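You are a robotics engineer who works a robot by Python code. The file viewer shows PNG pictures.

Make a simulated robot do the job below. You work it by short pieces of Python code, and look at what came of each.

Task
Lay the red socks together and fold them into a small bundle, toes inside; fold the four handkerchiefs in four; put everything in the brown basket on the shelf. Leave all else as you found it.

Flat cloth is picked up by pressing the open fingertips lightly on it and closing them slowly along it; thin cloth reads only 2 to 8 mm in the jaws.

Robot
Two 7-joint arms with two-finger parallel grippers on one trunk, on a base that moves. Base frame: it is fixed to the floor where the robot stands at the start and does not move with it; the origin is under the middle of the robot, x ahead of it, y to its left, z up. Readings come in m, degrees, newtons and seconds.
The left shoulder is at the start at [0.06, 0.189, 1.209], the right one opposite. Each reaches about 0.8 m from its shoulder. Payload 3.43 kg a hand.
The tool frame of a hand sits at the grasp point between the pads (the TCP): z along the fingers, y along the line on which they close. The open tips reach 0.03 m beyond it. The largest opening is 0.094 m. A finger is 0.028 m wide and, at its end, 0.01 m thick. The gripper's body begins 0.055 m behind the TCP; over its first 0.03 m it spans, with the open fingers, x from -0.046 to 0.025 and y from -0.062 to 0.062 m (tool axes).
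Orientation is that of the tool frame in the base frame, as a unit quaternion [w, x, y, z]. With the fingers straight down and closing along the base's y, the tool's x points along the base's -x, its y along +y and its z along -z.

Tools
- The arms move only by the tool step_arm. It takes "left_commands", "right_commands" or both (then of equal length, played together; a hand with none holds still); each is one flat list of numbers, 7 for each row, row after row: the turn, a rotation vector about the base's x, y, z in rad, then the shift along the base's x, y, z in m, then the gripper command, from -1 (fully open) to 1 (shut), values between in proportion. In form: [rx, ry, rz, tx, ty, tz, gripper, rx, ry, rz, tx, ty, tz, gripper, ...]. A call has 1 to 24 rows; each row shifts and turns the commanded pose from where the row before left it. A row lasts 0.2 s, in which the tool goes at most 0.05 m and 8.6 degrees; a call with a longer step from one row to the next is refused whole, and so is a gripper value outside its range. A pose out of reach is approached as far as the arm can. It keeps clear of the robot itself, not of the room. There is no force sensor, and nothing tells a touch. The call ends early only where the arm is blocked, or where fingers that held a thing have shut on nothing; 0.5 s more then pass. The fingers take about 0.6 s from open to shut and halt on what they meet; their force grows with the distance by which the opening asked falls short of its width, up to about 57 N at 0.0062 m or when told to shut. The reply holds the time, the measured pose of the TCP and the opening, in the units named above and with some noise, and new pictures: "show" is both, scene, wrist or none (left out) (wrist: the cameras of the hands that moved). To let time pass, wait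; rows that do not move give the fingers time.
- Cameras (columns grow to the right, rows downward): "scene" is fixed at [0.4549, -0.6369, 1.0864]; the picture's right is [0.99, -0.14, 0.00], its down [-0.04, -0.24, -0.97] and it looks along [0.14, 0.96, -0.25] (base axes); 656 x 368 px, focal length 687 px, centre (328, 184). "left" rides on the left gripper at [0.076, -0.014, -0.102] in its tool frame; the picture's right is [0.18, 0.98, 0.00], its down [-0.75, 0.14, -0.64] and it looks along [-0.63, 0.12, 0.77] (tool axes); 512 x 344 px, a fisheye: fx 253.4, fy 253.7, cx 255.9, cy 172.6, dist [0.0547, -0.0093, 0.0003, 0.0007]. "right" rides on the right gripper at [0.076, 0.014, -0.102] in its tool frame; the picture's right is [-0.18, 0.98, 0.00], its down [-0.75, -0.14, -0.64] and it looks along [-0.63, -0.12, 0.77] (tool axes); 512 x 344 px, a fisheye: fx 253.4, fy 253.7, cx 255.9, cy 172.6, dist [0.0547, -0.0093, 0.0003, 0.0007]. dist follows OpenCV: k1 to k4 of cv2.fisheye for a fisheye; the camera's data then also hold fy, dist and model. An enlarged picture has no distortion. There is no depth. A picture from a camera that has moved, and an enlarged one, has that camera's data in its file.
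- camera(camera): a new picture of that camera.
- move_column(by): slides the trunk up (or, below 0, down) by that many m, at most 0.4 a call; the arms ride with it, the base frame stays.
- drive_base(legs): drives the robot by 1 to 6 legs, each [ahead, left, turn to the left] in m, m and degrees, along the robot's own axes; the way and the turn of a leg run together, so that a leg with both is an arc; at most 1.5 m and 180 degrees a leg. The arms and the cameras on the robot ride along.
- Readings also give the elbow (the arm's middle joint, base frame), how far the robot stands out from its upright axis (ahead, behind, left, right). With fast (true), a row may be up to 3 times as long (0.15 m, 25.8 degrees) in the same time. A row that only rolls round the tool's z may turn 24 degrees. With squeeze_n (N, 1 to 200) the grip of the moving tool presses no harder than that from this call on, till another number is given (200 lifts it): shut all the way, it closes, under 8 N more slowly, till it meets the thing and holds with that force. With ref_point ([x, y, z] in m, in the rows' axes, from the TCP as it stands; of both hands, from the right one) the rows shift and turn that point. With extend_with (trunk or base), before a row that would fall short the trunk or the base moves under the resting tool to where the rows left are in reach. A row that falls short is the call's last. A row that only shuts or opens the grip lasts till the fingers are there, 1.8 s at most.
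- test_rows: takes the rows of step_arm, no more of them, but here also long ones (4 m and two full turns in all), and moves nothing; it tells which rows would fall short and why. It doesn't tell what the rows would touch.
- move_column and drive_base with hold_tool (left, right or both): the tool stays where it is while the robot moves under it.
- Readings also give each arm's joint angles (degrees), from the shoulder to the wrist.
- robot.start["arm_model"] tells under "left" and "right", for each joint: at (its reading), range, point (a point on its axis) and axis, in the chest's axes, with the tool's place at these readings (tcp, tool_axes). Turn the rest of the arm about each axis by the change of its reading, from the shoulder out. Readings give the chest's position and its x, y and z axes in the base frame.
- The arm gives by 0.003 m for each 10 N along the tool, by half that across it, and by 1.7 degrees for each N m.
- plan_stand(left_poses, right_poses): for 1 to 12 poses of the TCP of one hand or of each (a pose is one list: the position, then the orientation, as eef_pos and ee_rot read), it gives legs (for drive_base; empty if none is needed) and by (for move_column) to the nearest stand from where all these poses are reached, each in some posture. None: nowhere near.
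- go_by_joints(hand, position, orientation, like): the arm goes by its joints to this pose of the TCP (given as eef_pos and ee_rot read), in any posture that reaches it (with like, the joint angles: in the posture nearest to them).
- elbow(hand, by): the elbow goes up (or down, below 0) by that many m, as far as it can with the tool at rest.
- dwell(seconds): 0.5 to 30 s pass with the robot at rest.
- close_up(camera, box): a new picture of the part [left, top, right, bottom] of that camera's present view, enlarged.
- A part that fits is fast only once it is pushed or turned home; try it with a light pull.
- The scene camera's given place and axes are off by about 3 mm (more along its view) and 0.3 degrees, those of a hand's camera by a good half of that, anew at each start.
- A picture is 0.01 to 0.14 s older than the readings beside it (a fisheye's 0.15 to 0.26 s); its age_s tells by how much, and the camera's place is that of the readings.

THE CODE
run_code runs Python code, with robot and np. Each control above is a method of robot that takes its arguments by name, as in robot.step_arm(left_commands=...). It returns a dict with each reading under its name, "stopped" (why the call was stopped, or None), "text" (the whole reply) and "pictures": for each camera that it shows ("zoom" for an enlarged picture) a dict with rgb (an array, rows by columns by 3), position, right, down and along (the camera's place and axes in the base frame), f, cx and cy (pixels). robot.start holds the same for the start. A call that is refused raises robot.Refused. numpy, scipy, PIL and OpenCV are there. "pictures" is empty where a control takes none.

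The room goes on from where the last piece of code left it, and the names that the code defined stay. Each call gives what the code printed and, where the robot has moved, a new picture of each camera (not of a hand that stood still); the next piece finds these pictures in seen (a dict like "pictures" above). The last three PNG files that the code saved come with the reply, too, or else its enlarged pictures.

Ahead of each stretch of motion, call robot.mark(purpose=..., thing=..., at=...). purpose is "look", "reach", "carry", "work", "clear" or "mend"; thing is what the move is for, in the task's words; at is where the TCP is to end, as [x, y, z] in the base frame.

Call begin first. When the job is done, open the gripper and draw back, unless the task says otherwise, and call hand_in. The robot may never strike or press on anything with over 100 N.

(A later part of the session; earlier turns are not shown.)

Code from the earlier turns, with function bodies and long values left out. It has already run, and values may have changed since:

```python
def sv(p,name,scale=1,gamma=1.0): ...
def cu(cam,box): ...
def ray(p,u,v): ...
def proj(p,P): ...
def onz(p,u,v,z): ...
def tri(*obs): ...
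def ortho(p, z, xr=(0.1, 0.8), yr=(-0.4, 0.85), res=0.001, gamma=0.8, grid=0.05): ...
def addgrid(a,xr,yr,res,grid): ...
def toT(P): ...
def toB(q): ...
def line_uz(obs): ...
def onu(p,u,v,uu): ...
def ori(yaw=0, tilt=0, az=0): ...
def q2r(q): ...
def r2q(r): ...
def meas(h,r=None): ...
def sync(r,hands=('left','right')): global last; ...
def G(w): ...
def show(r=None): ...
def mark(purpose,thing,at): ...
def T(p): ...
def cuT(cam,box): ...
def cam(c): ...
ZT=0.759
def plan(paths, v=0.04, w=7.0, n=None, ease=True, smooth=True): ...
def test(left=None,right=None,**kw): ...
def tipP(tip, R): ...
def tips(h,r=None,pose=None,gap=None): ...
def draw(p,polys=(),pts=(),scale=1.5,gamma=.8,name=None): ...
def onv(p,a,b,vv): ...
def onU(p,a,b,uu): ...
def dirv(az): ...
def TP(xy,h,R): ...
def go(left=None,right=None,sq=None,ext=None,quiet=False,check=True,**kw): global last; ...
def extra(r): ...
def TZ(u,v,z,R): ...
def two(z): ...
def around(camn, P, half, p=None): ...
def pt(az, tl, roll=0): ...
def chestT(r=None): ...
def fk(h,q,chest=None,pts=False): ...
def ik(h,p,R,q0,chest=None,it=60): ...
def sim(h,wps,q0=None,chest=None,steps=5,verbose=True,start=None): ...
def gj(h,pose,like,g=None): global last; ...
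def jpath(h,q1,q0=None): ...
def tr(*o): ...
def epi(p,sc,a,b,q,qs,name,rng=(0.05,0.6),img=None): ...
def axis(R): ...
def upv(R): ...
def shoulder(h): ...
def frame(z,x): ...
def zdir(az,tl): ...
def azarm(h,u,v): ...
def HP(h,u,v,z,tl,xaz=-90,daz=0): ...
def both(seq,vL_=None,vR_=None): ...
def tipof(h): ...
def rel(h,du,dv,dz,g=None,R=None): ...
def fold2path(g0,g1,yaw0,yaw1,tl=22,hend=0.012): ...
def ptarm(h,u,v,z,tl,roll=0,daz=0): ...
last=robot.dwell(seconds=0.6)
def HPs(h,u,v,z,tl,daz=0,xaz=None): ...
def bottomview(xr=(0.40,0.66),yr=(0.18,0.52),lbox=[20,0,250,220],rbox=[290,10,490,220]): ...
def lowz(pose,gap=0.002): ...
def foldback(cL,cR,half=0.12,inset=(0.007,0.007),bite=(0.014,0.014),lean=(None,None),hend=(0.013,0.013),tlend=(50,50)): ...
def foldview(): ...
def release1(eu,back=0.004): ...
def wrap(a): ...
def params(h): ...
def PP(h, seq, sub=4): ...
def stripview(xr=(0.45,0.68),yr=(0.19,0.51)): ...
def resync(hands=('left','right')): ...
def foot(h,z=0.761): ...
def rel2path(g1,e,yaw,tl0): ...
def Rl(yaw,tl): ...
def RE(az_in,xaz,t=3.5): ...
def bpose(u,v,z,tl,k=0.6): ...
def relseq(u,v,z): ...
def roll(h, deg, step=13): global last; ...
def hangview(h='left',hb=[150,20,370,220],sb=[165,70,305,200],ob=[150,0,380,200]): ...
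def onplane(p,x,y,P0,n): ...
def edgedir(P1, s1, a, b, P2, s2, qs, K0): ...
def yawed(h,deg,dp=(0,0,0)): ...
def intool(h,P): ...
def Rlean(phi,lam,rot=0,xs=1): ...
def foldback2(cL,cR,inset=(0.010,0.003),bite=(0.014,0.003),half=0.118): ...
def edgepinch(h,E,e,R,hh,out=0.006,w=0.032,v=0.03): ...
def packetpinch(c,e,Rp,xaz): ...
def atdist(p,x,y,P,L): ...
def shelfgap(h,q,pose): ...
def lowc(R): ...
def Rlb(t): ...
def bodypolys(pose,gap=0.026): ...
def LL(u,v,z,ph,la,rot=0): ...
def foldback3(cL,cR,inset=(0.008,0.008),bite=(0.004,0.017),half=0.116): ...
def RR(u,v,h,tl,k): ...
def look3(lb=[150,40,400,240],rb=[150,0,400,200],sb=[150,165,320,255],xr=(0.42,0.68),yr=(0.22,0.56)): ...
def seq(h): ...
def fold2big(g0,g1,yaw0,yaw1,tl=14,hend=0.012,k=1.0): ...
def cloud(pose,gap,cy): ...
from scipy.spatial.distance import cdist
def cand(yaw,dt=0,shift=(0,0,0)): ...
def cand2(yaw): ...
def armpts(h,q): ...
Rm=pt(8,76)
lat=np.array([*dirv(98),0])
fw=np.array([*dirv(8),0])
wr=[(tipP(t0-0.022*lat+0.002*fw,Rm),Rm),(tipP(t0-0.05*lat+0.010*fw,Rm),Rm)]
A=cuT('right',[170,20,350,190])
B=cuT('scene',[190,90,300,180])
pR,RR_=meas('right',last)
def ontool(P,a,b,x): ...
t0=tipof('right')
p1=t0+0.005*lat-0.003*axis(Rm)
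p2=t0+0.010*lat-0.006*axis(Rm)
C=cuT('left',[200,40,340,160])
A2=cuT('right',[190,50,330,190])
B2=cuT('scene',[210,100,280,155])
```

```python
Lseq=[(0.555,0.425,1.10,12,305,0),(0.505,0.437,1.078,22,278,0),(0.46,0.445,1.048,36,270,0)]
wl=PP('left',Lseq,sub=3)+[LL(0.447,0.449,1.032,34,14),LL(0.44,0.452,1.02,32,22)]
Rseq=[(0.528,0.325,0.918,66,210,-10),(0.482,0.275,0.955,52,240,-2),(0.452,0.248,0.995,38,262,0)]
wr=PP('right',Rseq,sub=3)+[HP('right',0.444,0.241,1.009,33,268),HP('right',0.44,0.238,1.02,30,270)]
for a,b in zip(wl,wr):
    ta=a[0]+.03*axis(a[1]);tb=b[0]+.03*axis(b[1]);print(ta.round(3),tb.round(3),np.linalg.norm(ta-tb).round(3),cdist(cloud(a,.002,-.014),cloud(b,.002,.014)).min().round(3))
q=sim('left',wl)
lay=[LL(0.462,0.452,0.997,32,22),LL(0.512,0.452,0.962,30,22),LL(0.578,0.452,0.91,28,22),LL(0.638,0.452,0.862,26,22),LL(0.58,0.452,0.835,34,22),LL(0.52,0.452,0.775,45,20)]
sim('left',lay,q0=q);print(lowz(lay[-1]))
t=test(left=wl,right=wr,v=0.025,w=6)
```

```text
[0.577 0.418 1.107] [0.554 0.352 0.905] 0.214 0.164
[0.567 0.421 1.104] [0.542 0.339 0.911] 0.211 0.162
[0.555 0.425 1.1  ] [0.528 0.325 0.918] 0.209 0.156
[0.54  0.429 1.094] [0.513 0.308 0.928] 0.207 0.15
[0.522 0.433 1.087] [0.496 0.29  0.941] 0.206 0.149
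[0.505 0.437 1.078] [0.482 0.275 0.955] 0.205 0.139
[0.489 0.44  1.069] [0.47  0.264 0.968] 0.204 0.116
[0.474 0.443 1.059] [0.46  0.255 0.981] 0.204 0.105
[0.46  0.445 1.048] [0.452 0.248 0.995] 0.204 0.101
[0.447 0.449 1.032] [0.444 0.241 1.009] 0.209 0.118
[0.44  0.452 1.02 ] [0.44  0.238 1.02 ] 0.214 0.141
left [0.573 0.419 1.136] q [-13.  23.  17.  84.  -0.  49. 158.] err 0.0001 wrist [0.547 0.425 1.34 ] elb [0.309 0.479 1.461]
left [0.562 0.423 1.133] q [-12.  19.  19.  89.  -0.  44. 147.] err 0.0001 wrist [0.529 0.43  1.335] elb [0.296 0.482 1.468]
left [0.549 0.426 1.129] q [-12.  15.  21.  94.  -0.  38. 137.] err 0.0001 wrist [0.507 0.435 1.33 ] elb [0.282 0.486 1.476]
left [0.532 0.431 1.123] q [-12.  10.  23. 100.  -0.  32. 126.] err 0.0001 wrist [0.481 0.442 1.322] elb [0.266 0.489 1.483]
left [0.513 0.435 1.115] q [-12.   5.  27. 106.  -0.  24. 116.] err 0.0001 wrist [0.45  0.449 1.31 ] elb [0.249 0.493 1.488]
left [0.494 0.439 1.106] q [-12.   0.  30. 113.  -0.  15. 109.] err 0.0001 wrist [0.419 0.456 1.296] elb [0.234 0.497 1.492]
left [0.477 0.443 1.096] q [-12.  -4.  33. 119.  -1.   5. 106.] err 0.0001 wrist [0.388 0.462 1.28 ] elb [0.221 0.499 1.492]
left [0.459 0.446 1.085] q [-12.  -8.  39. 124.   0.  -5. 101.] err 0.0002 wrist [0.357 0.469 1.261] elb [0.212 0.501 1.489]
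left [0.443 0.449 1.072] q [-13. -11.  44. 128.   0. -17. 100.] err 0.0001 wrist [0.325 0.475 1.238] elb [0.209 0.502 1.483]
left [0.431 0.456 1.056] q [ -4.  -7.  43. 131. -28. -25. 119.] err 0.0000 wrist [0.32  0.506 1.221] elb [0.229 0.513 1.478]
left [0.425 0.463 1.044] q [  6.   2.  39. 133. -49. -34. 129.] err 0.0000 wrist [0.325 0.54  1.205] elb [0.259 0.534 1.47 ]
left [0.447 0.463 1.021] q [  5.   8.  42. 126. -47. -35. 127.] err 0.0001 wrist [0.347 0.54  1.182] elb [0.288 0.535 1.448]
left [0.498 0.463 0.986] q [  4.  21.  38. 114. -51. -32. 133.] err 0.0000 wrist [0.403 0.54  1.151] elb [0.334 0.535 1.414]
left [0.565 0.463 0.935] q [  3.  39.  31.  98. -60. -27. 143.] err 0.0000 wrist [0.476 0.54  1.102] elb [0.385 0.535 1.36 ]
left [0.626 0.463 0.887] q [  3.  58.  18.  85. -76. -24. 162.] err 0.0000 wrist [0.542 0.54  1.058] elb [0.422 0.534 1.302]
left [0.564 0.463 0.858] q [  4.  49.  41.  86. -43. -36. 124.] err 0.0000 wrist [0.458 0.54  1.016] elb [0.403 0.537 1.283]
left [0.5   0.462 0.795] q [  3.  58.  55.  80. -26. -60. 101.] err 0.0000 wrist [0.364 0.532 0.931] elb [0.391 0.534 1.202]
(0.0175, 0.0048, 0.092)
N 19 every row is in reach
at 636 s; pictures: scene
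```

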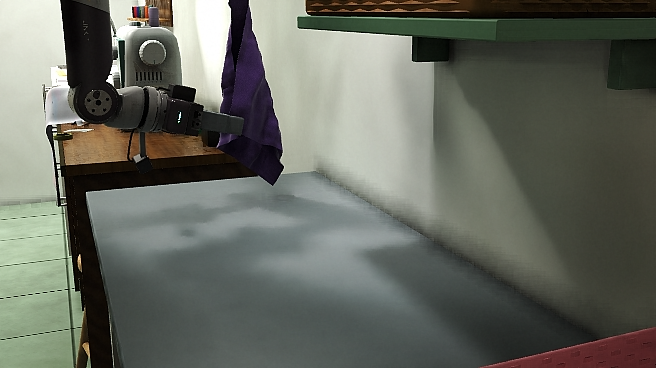

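```python
mark('work','purple handkerchief, spread it',wr[-1][0])
go(left=wl,right=wr,v=0.022,w=5.5)
robot.dwell(seconds=1.0)
A=cuT('right',[130,0,380,200]);C=cuT('left',[130,0,380,200]);sv(np.hstack([draw(C,gamma=.45,scale=1.2),draw(A,gamma=.45,scale=1.2)]),'a.png')
B=cuT('scene',[100,20,260,220]);draw(B,name='b.png',gamma=.45,scale=1.6)
C2=cuT('left',[130,0,380,10]);draw(C2,name='c.png',gamma=.45,scale=1.6)
```

```text
left T [0.4264 0.4635 1.0449] err [1.1 0.3 1.3] rot err 0.4 gap 0.0018 J [5.7, 1.4, 40.1, 131.7, -50.2, -33.1, 129.9] elb [0.26  0.533 1.472]
right T [0.4259 0.2327 1.049 ] err [ 0.3 -1.   3. ] rot err 0.2 gap 0.0018 J [-16.6, -6.4, 44.3, 126.9, -1.4, -14.9, -74.2] elb [0.227 0.173 1.479]
t 640.0 stopped None chest [0.0655 0.3318 1.2166]
at 641 s; pictures: scene, right, left, a.png, b.png, c.png
```

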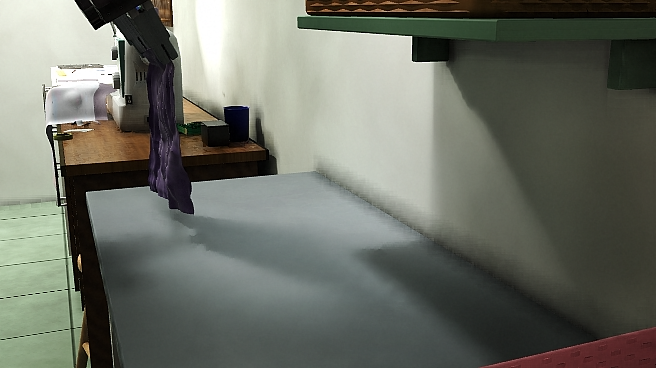

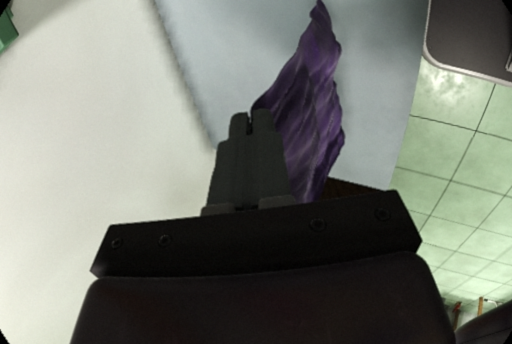

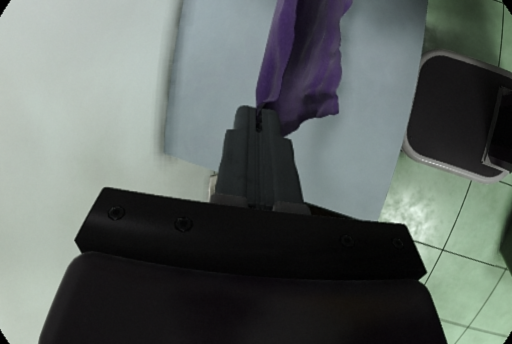

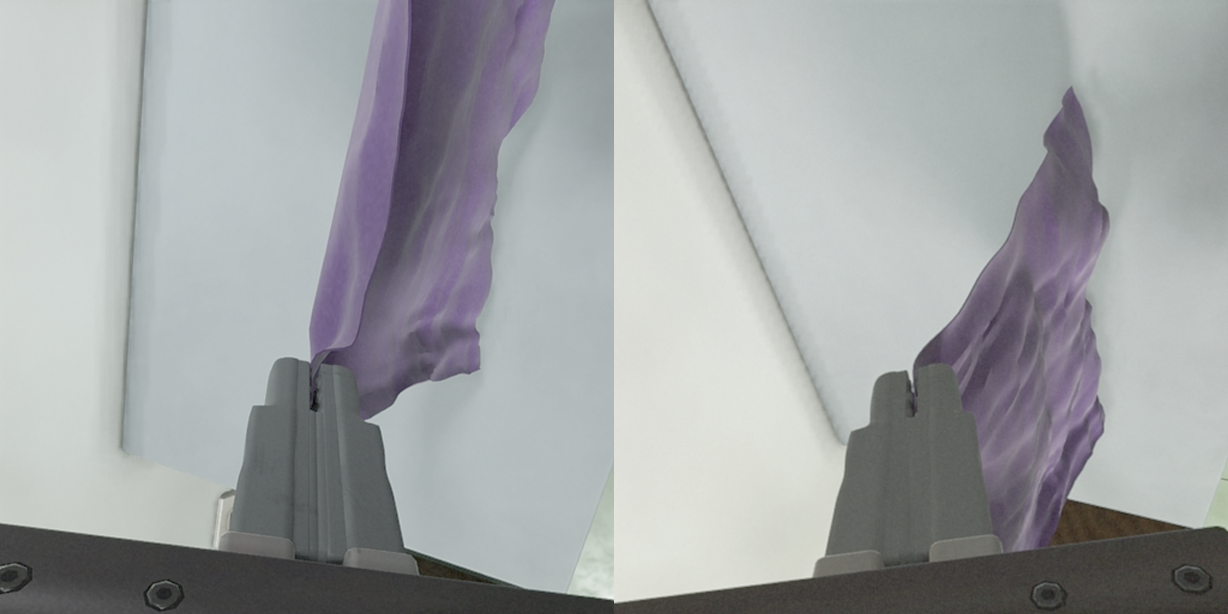

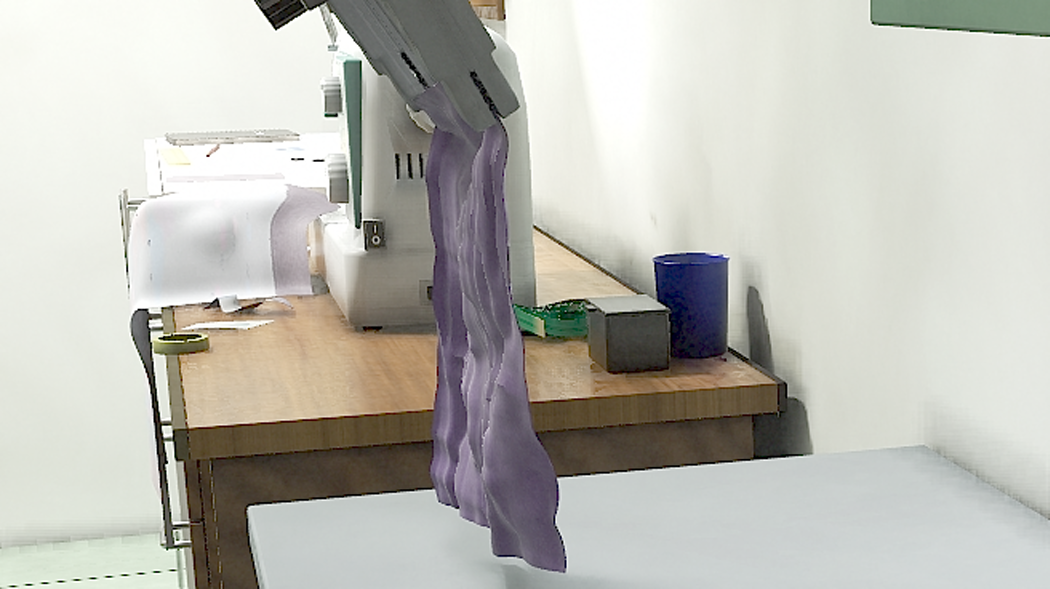

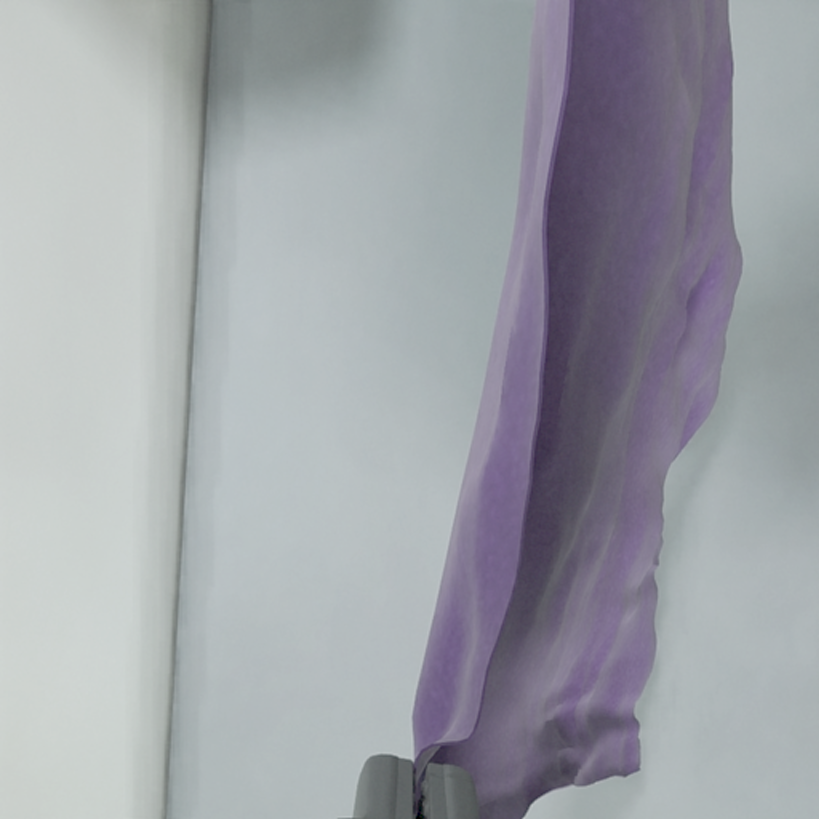

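```python
print(tr((A,1.2,459,87),(B,1.6,566,571)))
for b in[(440,500),(455,507),(432,470)]: print(tr((C2,1.6,640,770),(B,1.6,*b)))
print(atdist(C2,640/1.6,770/1.6,tipof('left'),0.232))
```

```text
(array([0.4596, 0.2082, 0.8079]), [0.0011, 0.0011])
(array([0.4303, 0.4357, 0.7907]), [0.0003, 0.0003])
(array([0.4348, 0.4354, 0.7853]), [0.0034, 0.0034])
(array([0.4272, 0.4355, 0.8089]), [0.0006, 0.0006])
[0.431 0.436 0.789]
at 641 s; pictures: none, as the robot has not moved
```

```python
vL,vR=0.456,0.240
seq=[(0.455,0.995,28,32),(0.50,0.957,23,30),(0.568,0.908,18,28),(0.632,0.862,16,27)]
wl=[LL(u,vL,z,ph,22) for u,z,t,ph in seq];wr=[HP('right',u-0.004,vR,z-0.011,t,-90) for u,z,t,ph in seq]
mark('work','purple handkerchief, lay it on the table',wr[-1][0])
go(left=wl,right=wr,v=0.022)
A=cuT('right',[270,0,490,220]);C=cuT('left',[230,0,480,250]);B=cuT('scene',[150,130,340,260]);draw(B,name='b.png',gamma=.45,scale=1.6)
xr=(0.40,0.66);yr=(0.16,0.52)
sv(np.hstack([ortho(C,.764,xr,yr,0.0005,gamma=.5,grid=.02),ortho(A,.764,xr,yr,0.0005,gamma=.5,grid=.02)]),'a.png')
```

```text
left T [0.6203 0.4676 0.8881] err [0.9 0.3 1.3] rot err 0.4 gap 0.0018 J [3.5, 55.1, 20.4, 86.7, -73.1, -24.6, 158.2] elb [0.417 0.537 1.307]
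right T [0.6198 0.2379 0.8829] err [-0.1 -0.5  3.1] rot err 0.2 gap 0.0018 J [-11.0, 51.7, 27.6, 72.6, 0.6, 11.8, -80.3] elb [0.406 0.196 1.303]
t 644.0 stopped None chest [0.0673 0.332  1.2089]
at 644 s; pictures: scene, right, left, b.png, a.png
```

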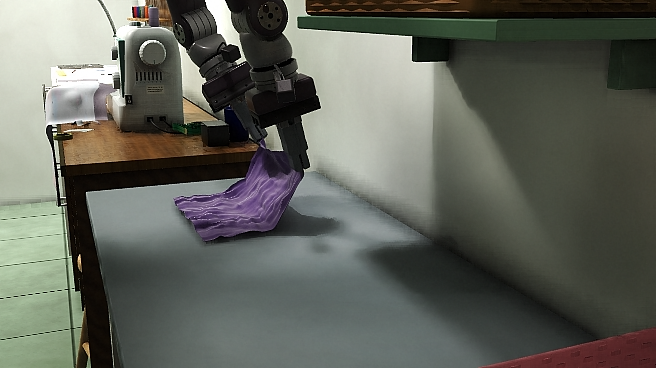

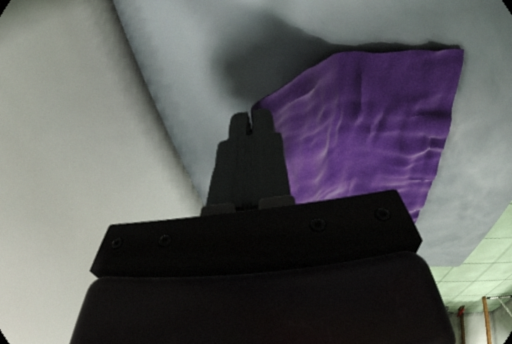

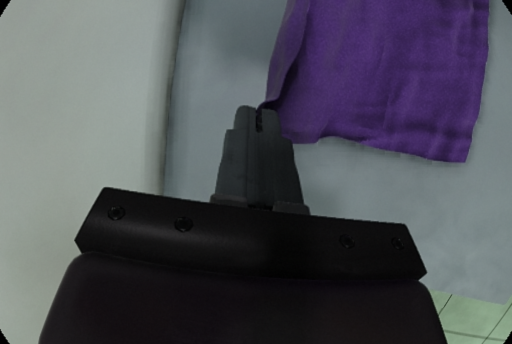

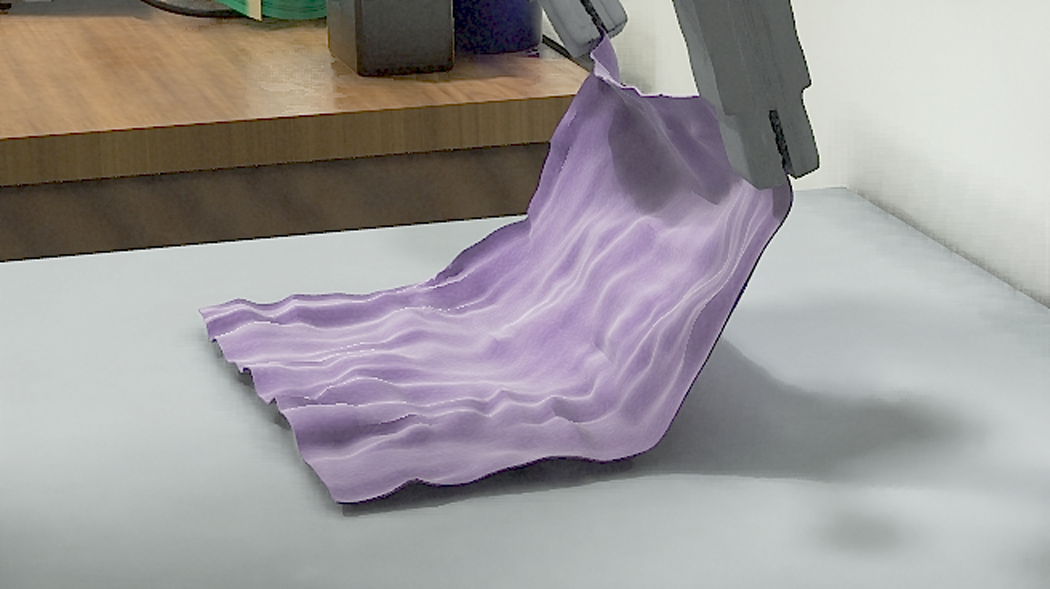

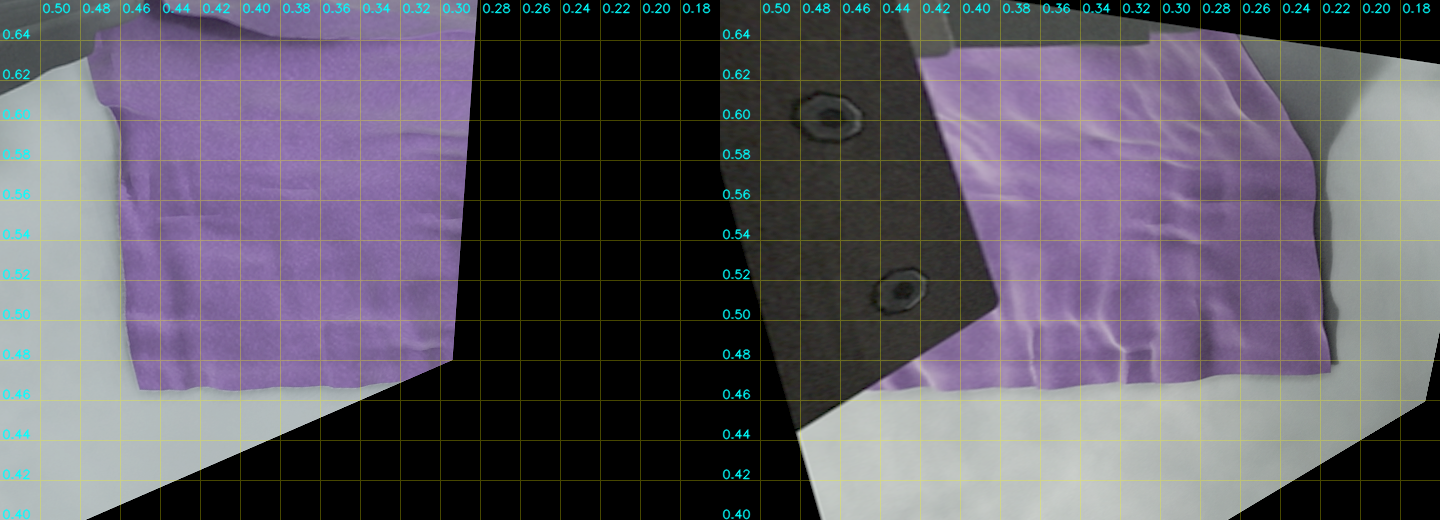

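```python
import inspect
show()
```

```text
left T [0.6203 0.4676 0.8881] err [0.9 0.3 1.3] rot err 0.4 gap 0.0018 J [3.5, 55.1, 20.4, 86.7, -73.1, -24.6, 158.2] elb [0.417 0.537 1.307]
right T [0.6198 0.2379 0.8829] err [-0.1 -0.5  3.1] rot err 0.2 gap 0.0018 J [-11.0, 51.7, 27.6, 72.6, 0.6, 11.8, -80.3] elb [0.406 0.196 1.303]
t 644.0 stopped None chest [0.0673 0.332  1.2089]
at 644 s; pictures: none, as the robot has not moved
```

```python
def foldback4(cL,cR,inset=(0.006,0.008),bite=(0.010,0.021),half=0.116):
    fb=foldback(cL,cR,half=half,inset=inset,bite=bite)
    cL=np.array(cL);cR=np.array(cR);ev=(cL-cR)/np.linalg.norm(cL-cR);eu=np.array([ev[1],-ev[0]]);rot=np.degrees(np.arctan2(eu[1],eu[0]))
    c=cL-inset[0]*ev;db=bite[0]-0.014
    fb['left']=[TZ(*(c+a*eu),ZT+hh,Rlean(ph,-la,rot,-1)) for a,hh,ph,la in[(half-0.005+db*.3,half-0.028,30,22),(half*.62+db*.6,half*.65,35,22),(bite[0]+0.018,0.045,41,21),(bite[0],0.016,45,20)]]
    print('left',lowz(fb['left'][-1]),'rot',rot);return fb
cL=(0.465,0.450);cR=(0.473,0.215)
fb=foldback4(cL,cR)
t=test(fb['left'],fb['right'],v=0.02)
A,B,C=look3(xr=(0.42,0.68),yr=(0.17,0.51))
```

```text
left clearances (0.019, 0.0039, 0.063)
right clearances (0.0193, 0.0041, 0.064)
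left (0.0175, 0.0048, 0.092) rot 1.9497416721068739
N 12 every row is in reach
at 644 s; pictures: scene, b.png, a.png, c.png
```

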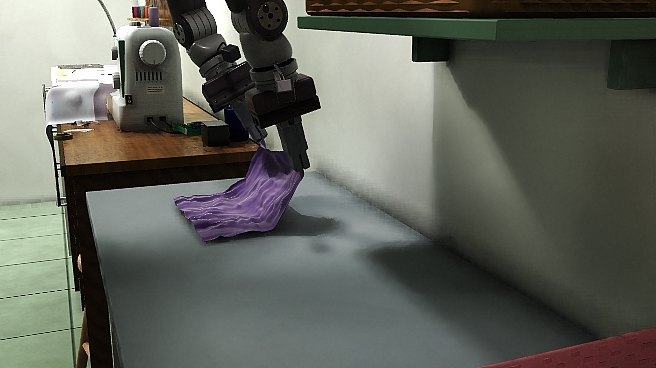

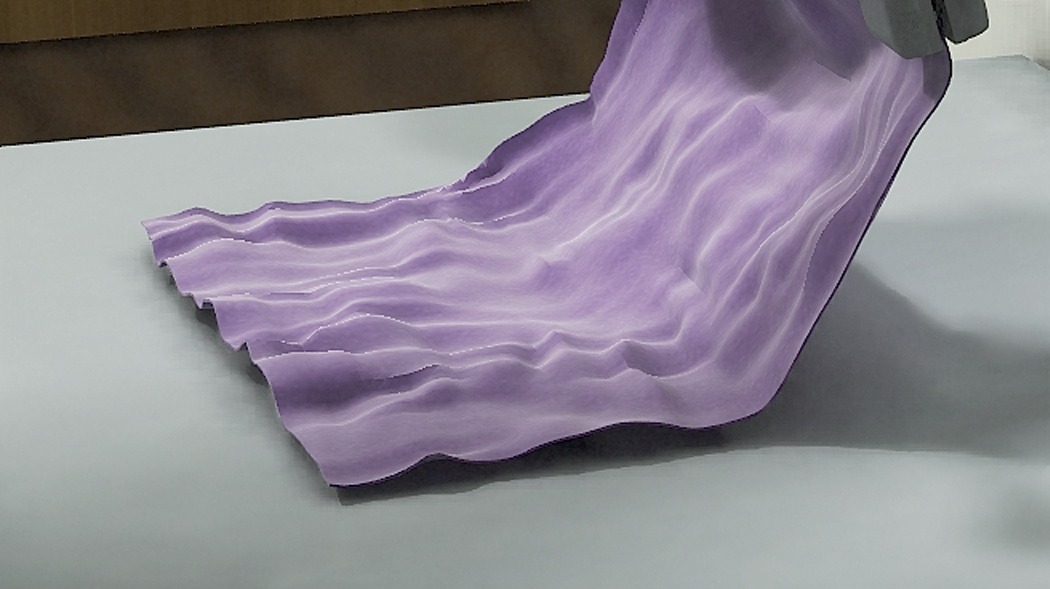

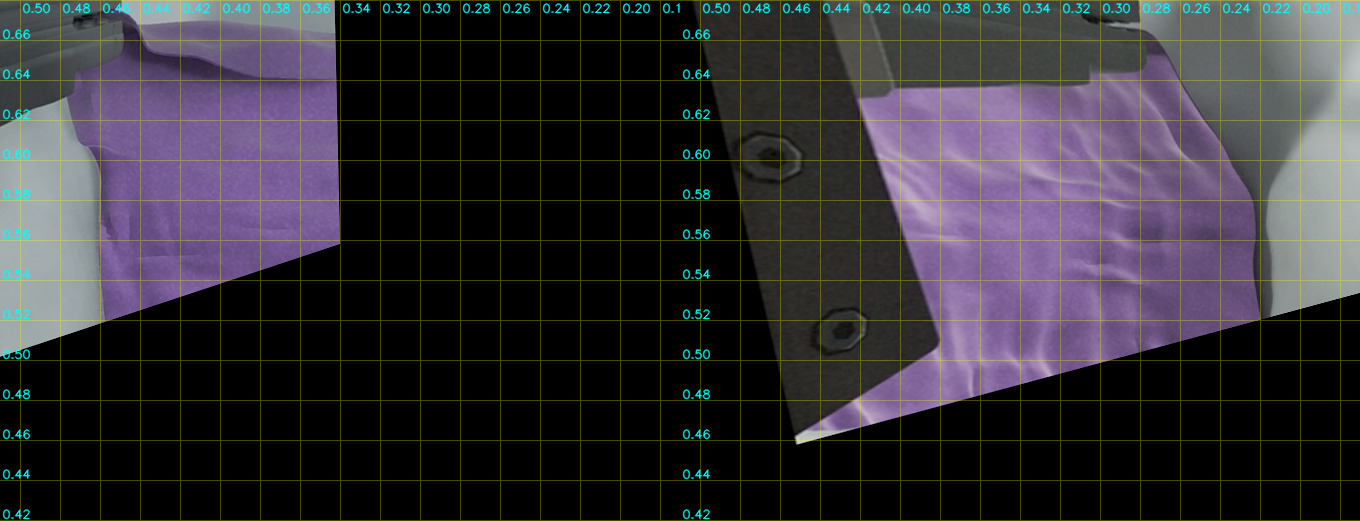

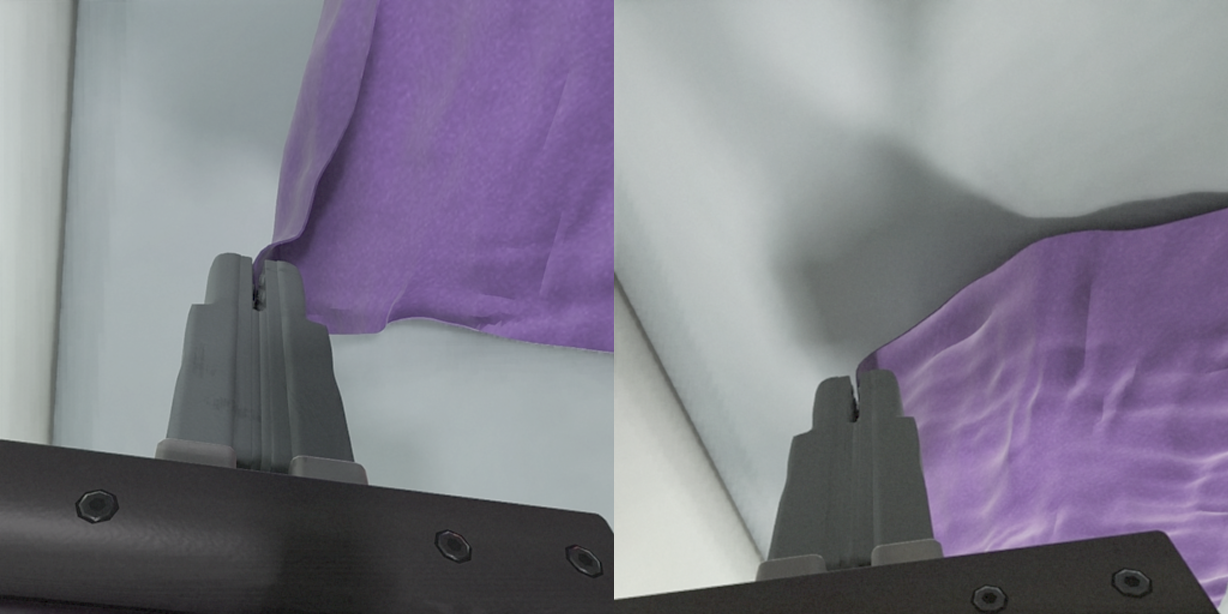

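```python
fb=foldback4(cL,cR,inset=(0.004,0.007))
mark('work','purple handkerchief',(0.48,0.335,0.80))
go(left=fb['left'][:3],right=fb['right'][:3],v=0.022)
A,B,C=look3(lb=[150,20,450,260],rb=[130,0,430,240],sb=[150,160,320,255],xr=(0.42,0.68),yr=(0.17,0.51))
```

```text
left clearances (0.019, 0.0039, 0.063)
right clearances (0.0193, 0.0041, 0.064)
left (0.0175, 0.0048, 0.092) rot 1.9497416721068739
left T [0.4745 0.4566 0.8263] err [ 0.2 -0.4  1.2] rot err 0.3 gap 0.0018 J [1.5, 47.3, 57.9, 90.6, -24.2, -59.0, 103.3] elb [0.385 0.526 1.242]
right T [0.4915 0.2198 0.8287] err [ 0.3 -0.1  3.1] rot err 0.4 gap 0.0018 J [-13.6, 45.8, 57.6, 89.7, 3.4, -56.7, -83.7] elb [0.377 0.203 1.25 ]
t 646.3 stopped None chest [0.0664 0.3319 1.2089]
at 646 s; pictures: scene, right, left, b.png, a.png, c.png
```

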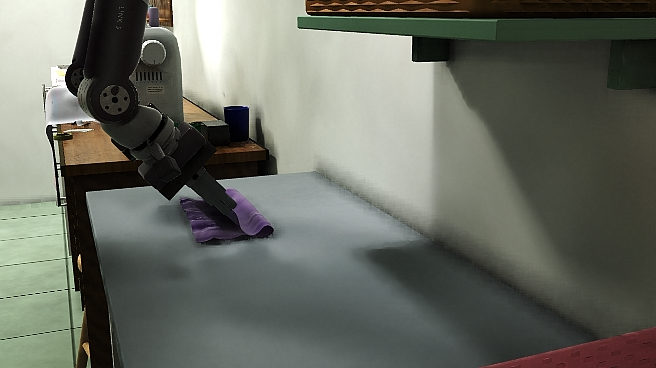

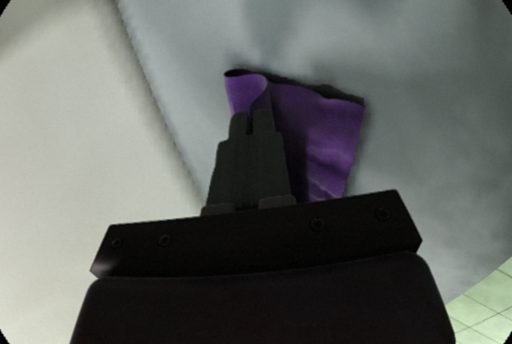

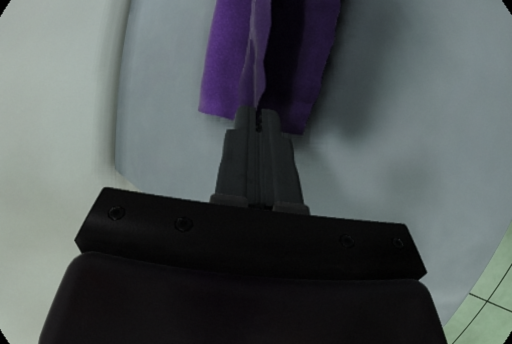

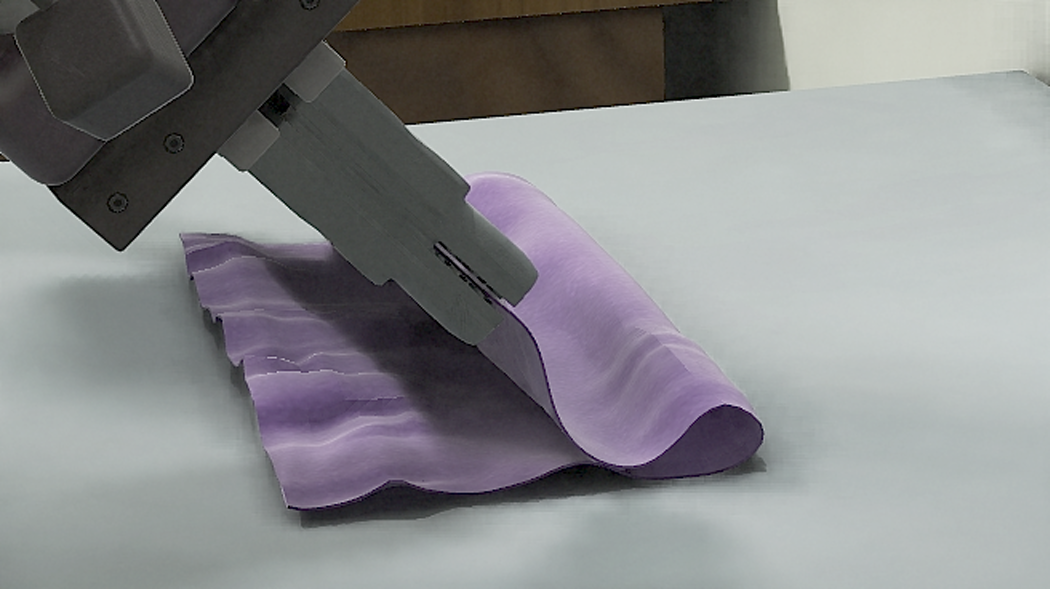

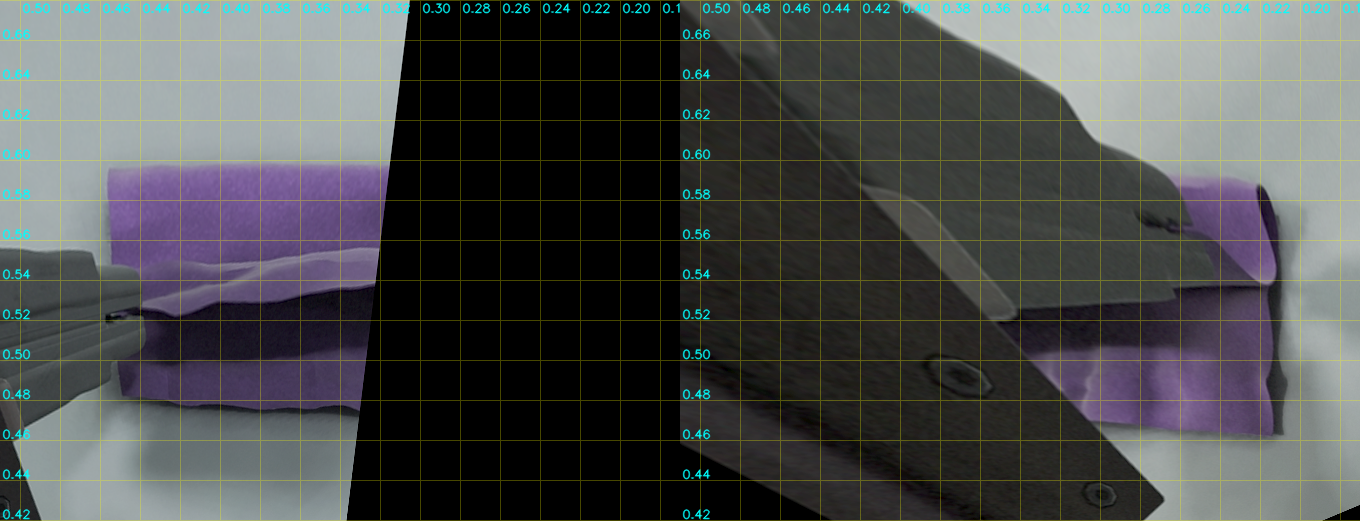

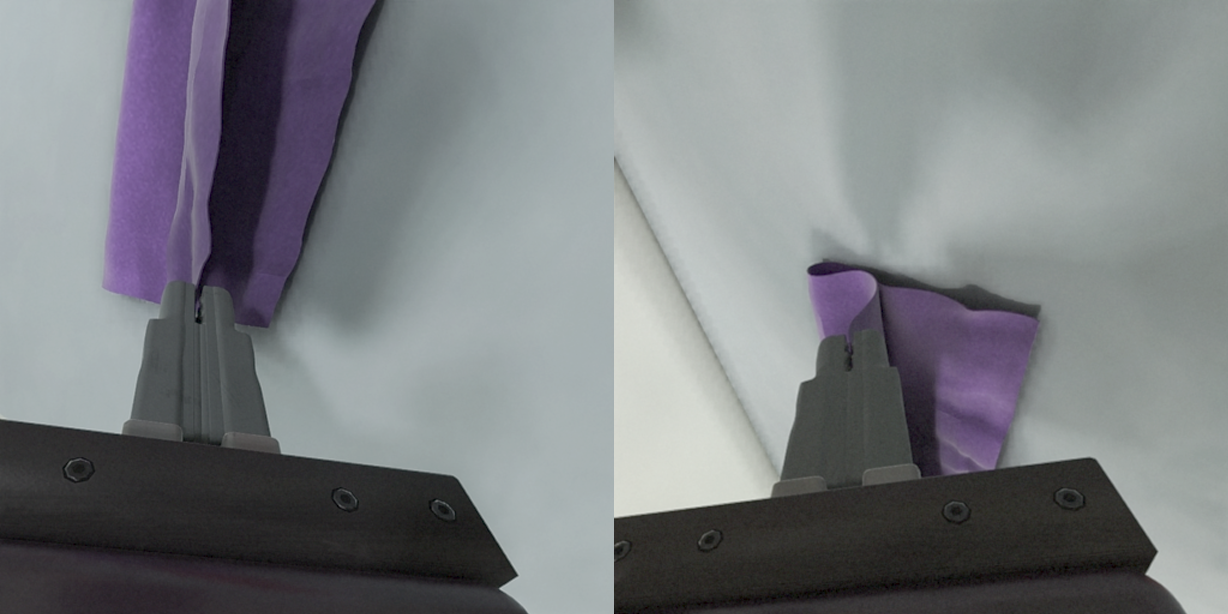

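```python
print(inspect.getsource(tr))
print(tr((B,180/1.6,234/1.6),(C,269/1.2,327/1.2)))
print(tr((B,288/1.6,508/1.6),(A,(1039-614)/1.2,319/1.2)))
```

```text
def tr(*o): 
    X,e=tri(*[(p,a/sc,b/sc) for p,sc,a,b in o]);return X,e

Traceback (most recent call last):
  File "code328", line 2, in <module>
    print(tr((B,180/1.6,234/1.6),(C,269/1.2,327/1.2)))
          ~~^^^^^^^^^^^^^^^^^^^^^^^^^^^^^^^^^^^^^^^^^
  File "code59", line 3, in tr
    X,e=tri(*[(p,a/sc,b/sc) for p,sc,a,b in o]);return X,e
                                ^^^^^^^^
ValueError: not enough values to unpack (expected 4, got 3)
at 646 s; pictures: none, as the robot has not moved
```

```python
print(tr((B,1.6,180,234),(C,1.2,269,327)))
print(tr((B,1.6,288,508),(A,1.2,1039-614,319)))
print(tr((B,1.6,763,435),(A,1.2,808-614,270)))
print(onz(B,180/1.6,234/1.6,0.763),onz(B,288/1.6,508/1.6,0.764))
```

```text
(array([0.4786, 0.4478, 0.7691]), [0.0007, 0.0007])
(array([0.4628, 0.2136, 0.7641]), [0.0006, 0.0006])
(array([0.5794, 0.2162, 0.7682]), [0.0008, 0.0008])
[0.4812 0.4692 0.763 ] [0.4635 0.2145 0.764 ]
at 646 s; pictures: none, as the robot has not moved
```

```python
cL=(0.479,0.448);cR=(0.463,0.214)
qr=np.array([0.463+0.019,0.214+0.007]);ql=np.array([0.479+0.007,0.448-0.004])
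L_=[LL(ql[0]+0.001,ql[1]+0.001,ZT+0.032,43,21,1),LL(ql[0],ql[1],ZT+0.017,45,20,1)]
R_=[HP('right',qr[0]+0.010,qr[1],ZT+0.03,47,-90,daz=0.4*(0-azarm('right',*qr))),HP('right',qr[0],qr[1],ZT+0.014,50,-90,daz=0.6*(0-azarm('right',*qr)))]
print(lowz(L_[-1]),lowz(R_[-1]))
mark('work','purple handkerchief',(0.47,0.33,0.795))
go(left=L_,right=R_,v=0.012)
A,B,C=look3(lb=[150,20,450,260],rb=[130,0,430,240],sb=[150,160,320,255],xr=(0.42,0.68),yr=(0.17,0.51))
```

```text
(0.0185, 0.0058, 0.093) (0.0202, 0.005, 0.064)
left T [0.4659 0.4532 0.7963] err [ 0.1 -0.7  0.4] rot err 0.4 gap 0.0018 J [0.3, 54.9, 60.3, 83.9, -21.4, -65.5, 99.8] elb [0.384 0.521 1.202]
right T [0.4598 0.2184 0.7959] err [ 0.7 -0.6  3.6] rot err 0.3 gap 0.0018 J [-19.3, 55.3, 63.0, 82.8, 11.5, -70.4, -81.6] elb [0.364 0.226 1.194]
t 647.7 stopped None chest [0.0664 0.3319 1.2089]
at 648 s; pictures: scene, right, left, b.png, a.png, c.png
```

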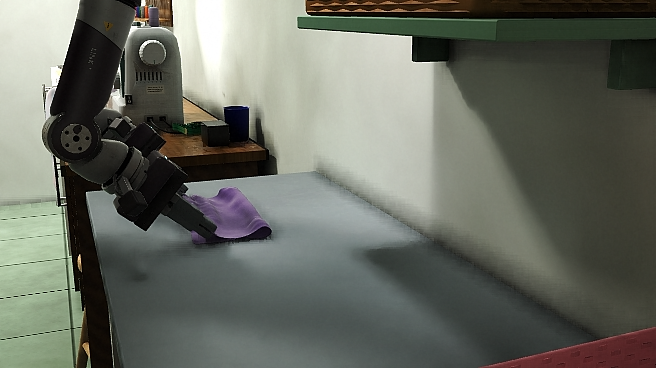

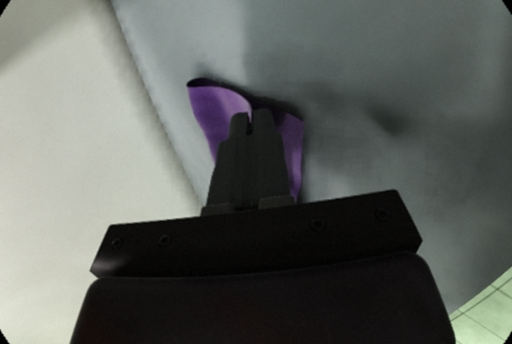

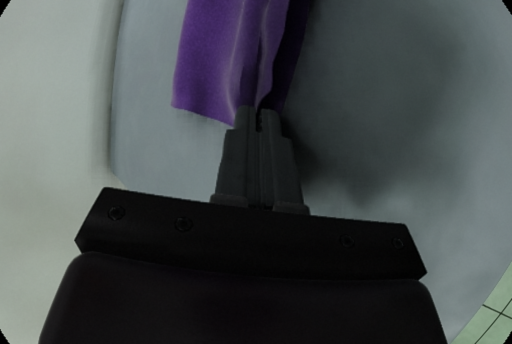

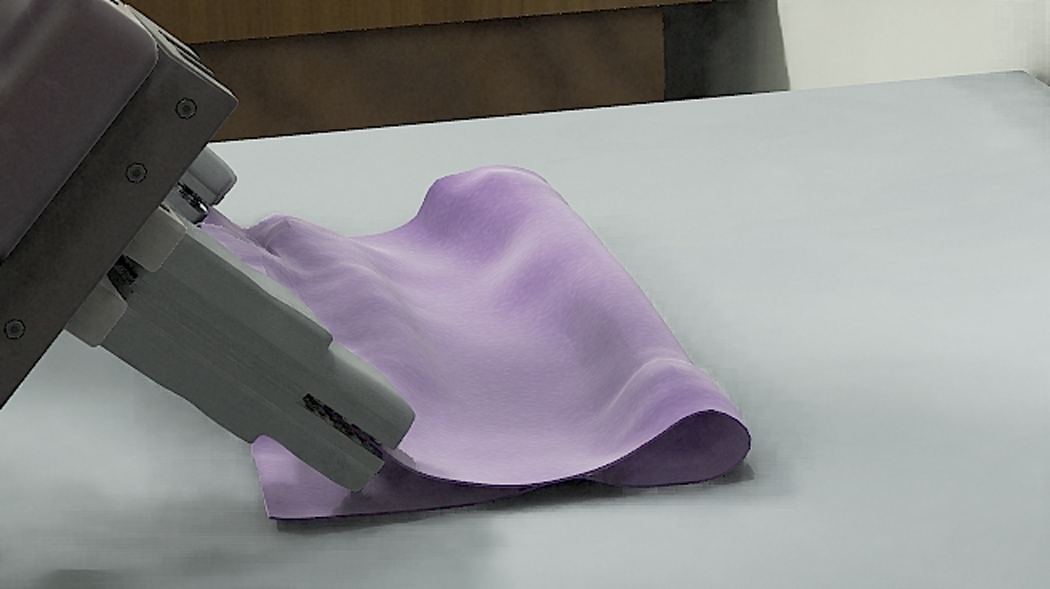

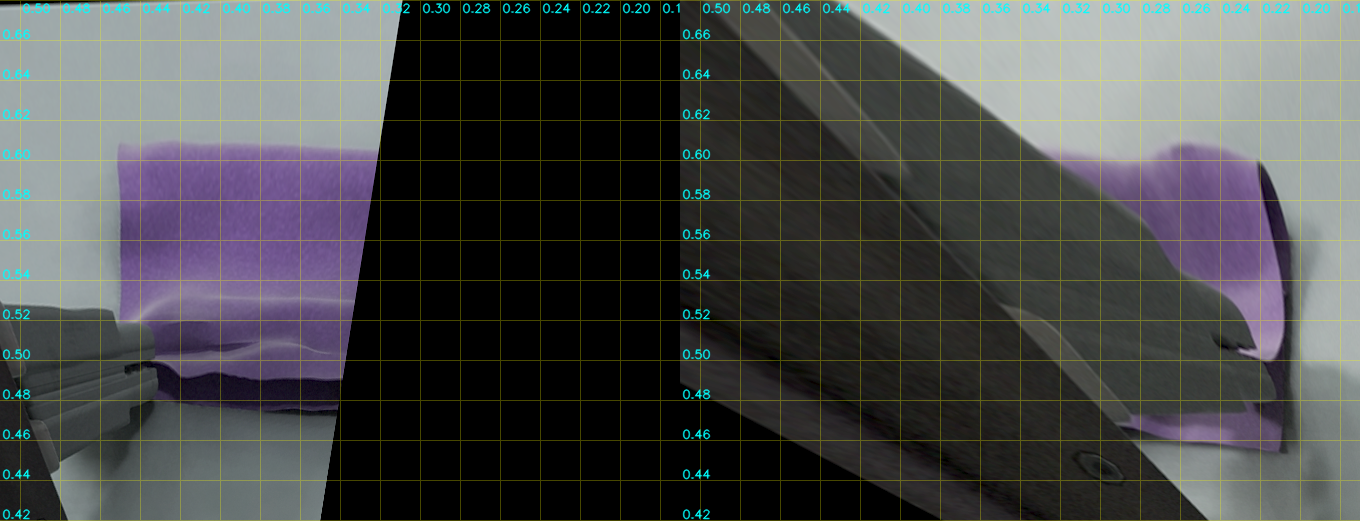

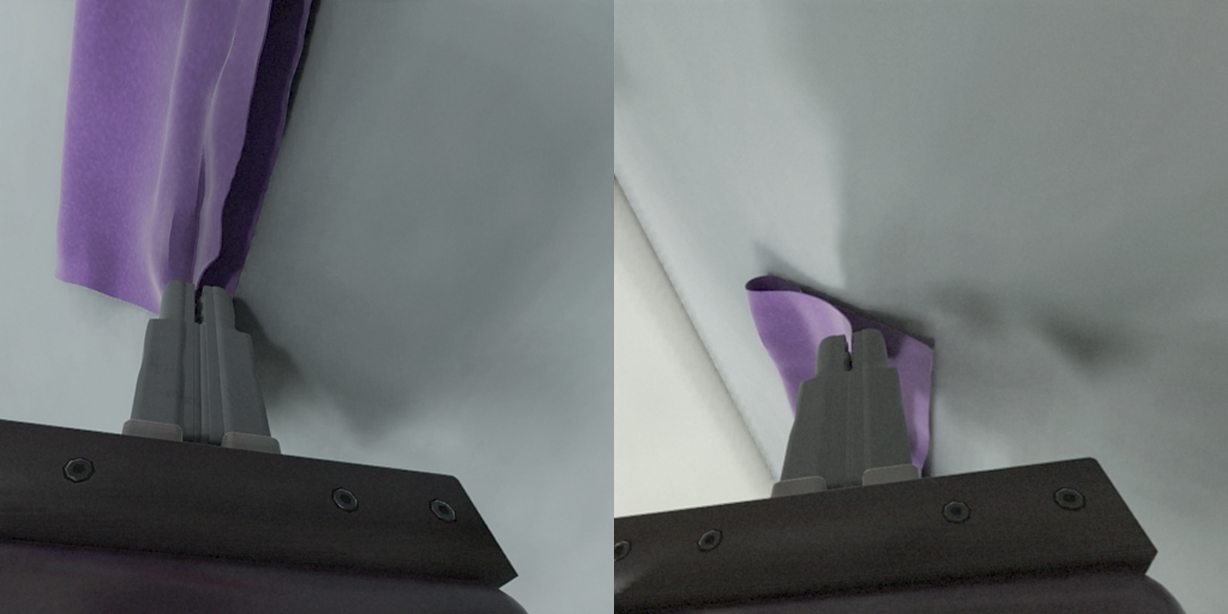

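```python
eu=np.array([1.0,0.0])
def seq(h): return [rel(h,*(-0.002*eu),0.005,G(.013)),rel(h,*(-0.011*eu),0.007,G(.014)),rel(h,*(-0.039*eu),0.022,G(.016))]
mark('clear','purple handkerchief',(0.425,0.335,0.82))
go(left=seq('left'),right=seq('right'),n=[2.5,2,2.5])
A,B,C=look3(lb=[120,0,420,240],rb=[100,0,400,240],sb=[150,160,320,255],xr=(0.42,0.68),yr=(0.17,0.51))
```

```text
left T [0.4277 0.4543 0.819 ] err [0.8 0.4 1.1] rot err 0.5 gap 0.0165 J [0.7, 49.2, 64.9, 91.4, -20.9, -71.3, 97.2] elb [0.376 0.522 1.216]
right T [0.4207 0.2183 0.8169] err [ 0.6 -0.7  2.6] rot err 0.3 gap 0.0168 J [-23.9, 50.4, 67.7, 89.4, 14.5, -76.5, -78.0] elb [0.349 0.242 1.205]
t 649.5 stopped None chest [0.066  0.3321 1.2089]
at 649 s; pictures: scene, right, left, b.png, a.png, c.png
```

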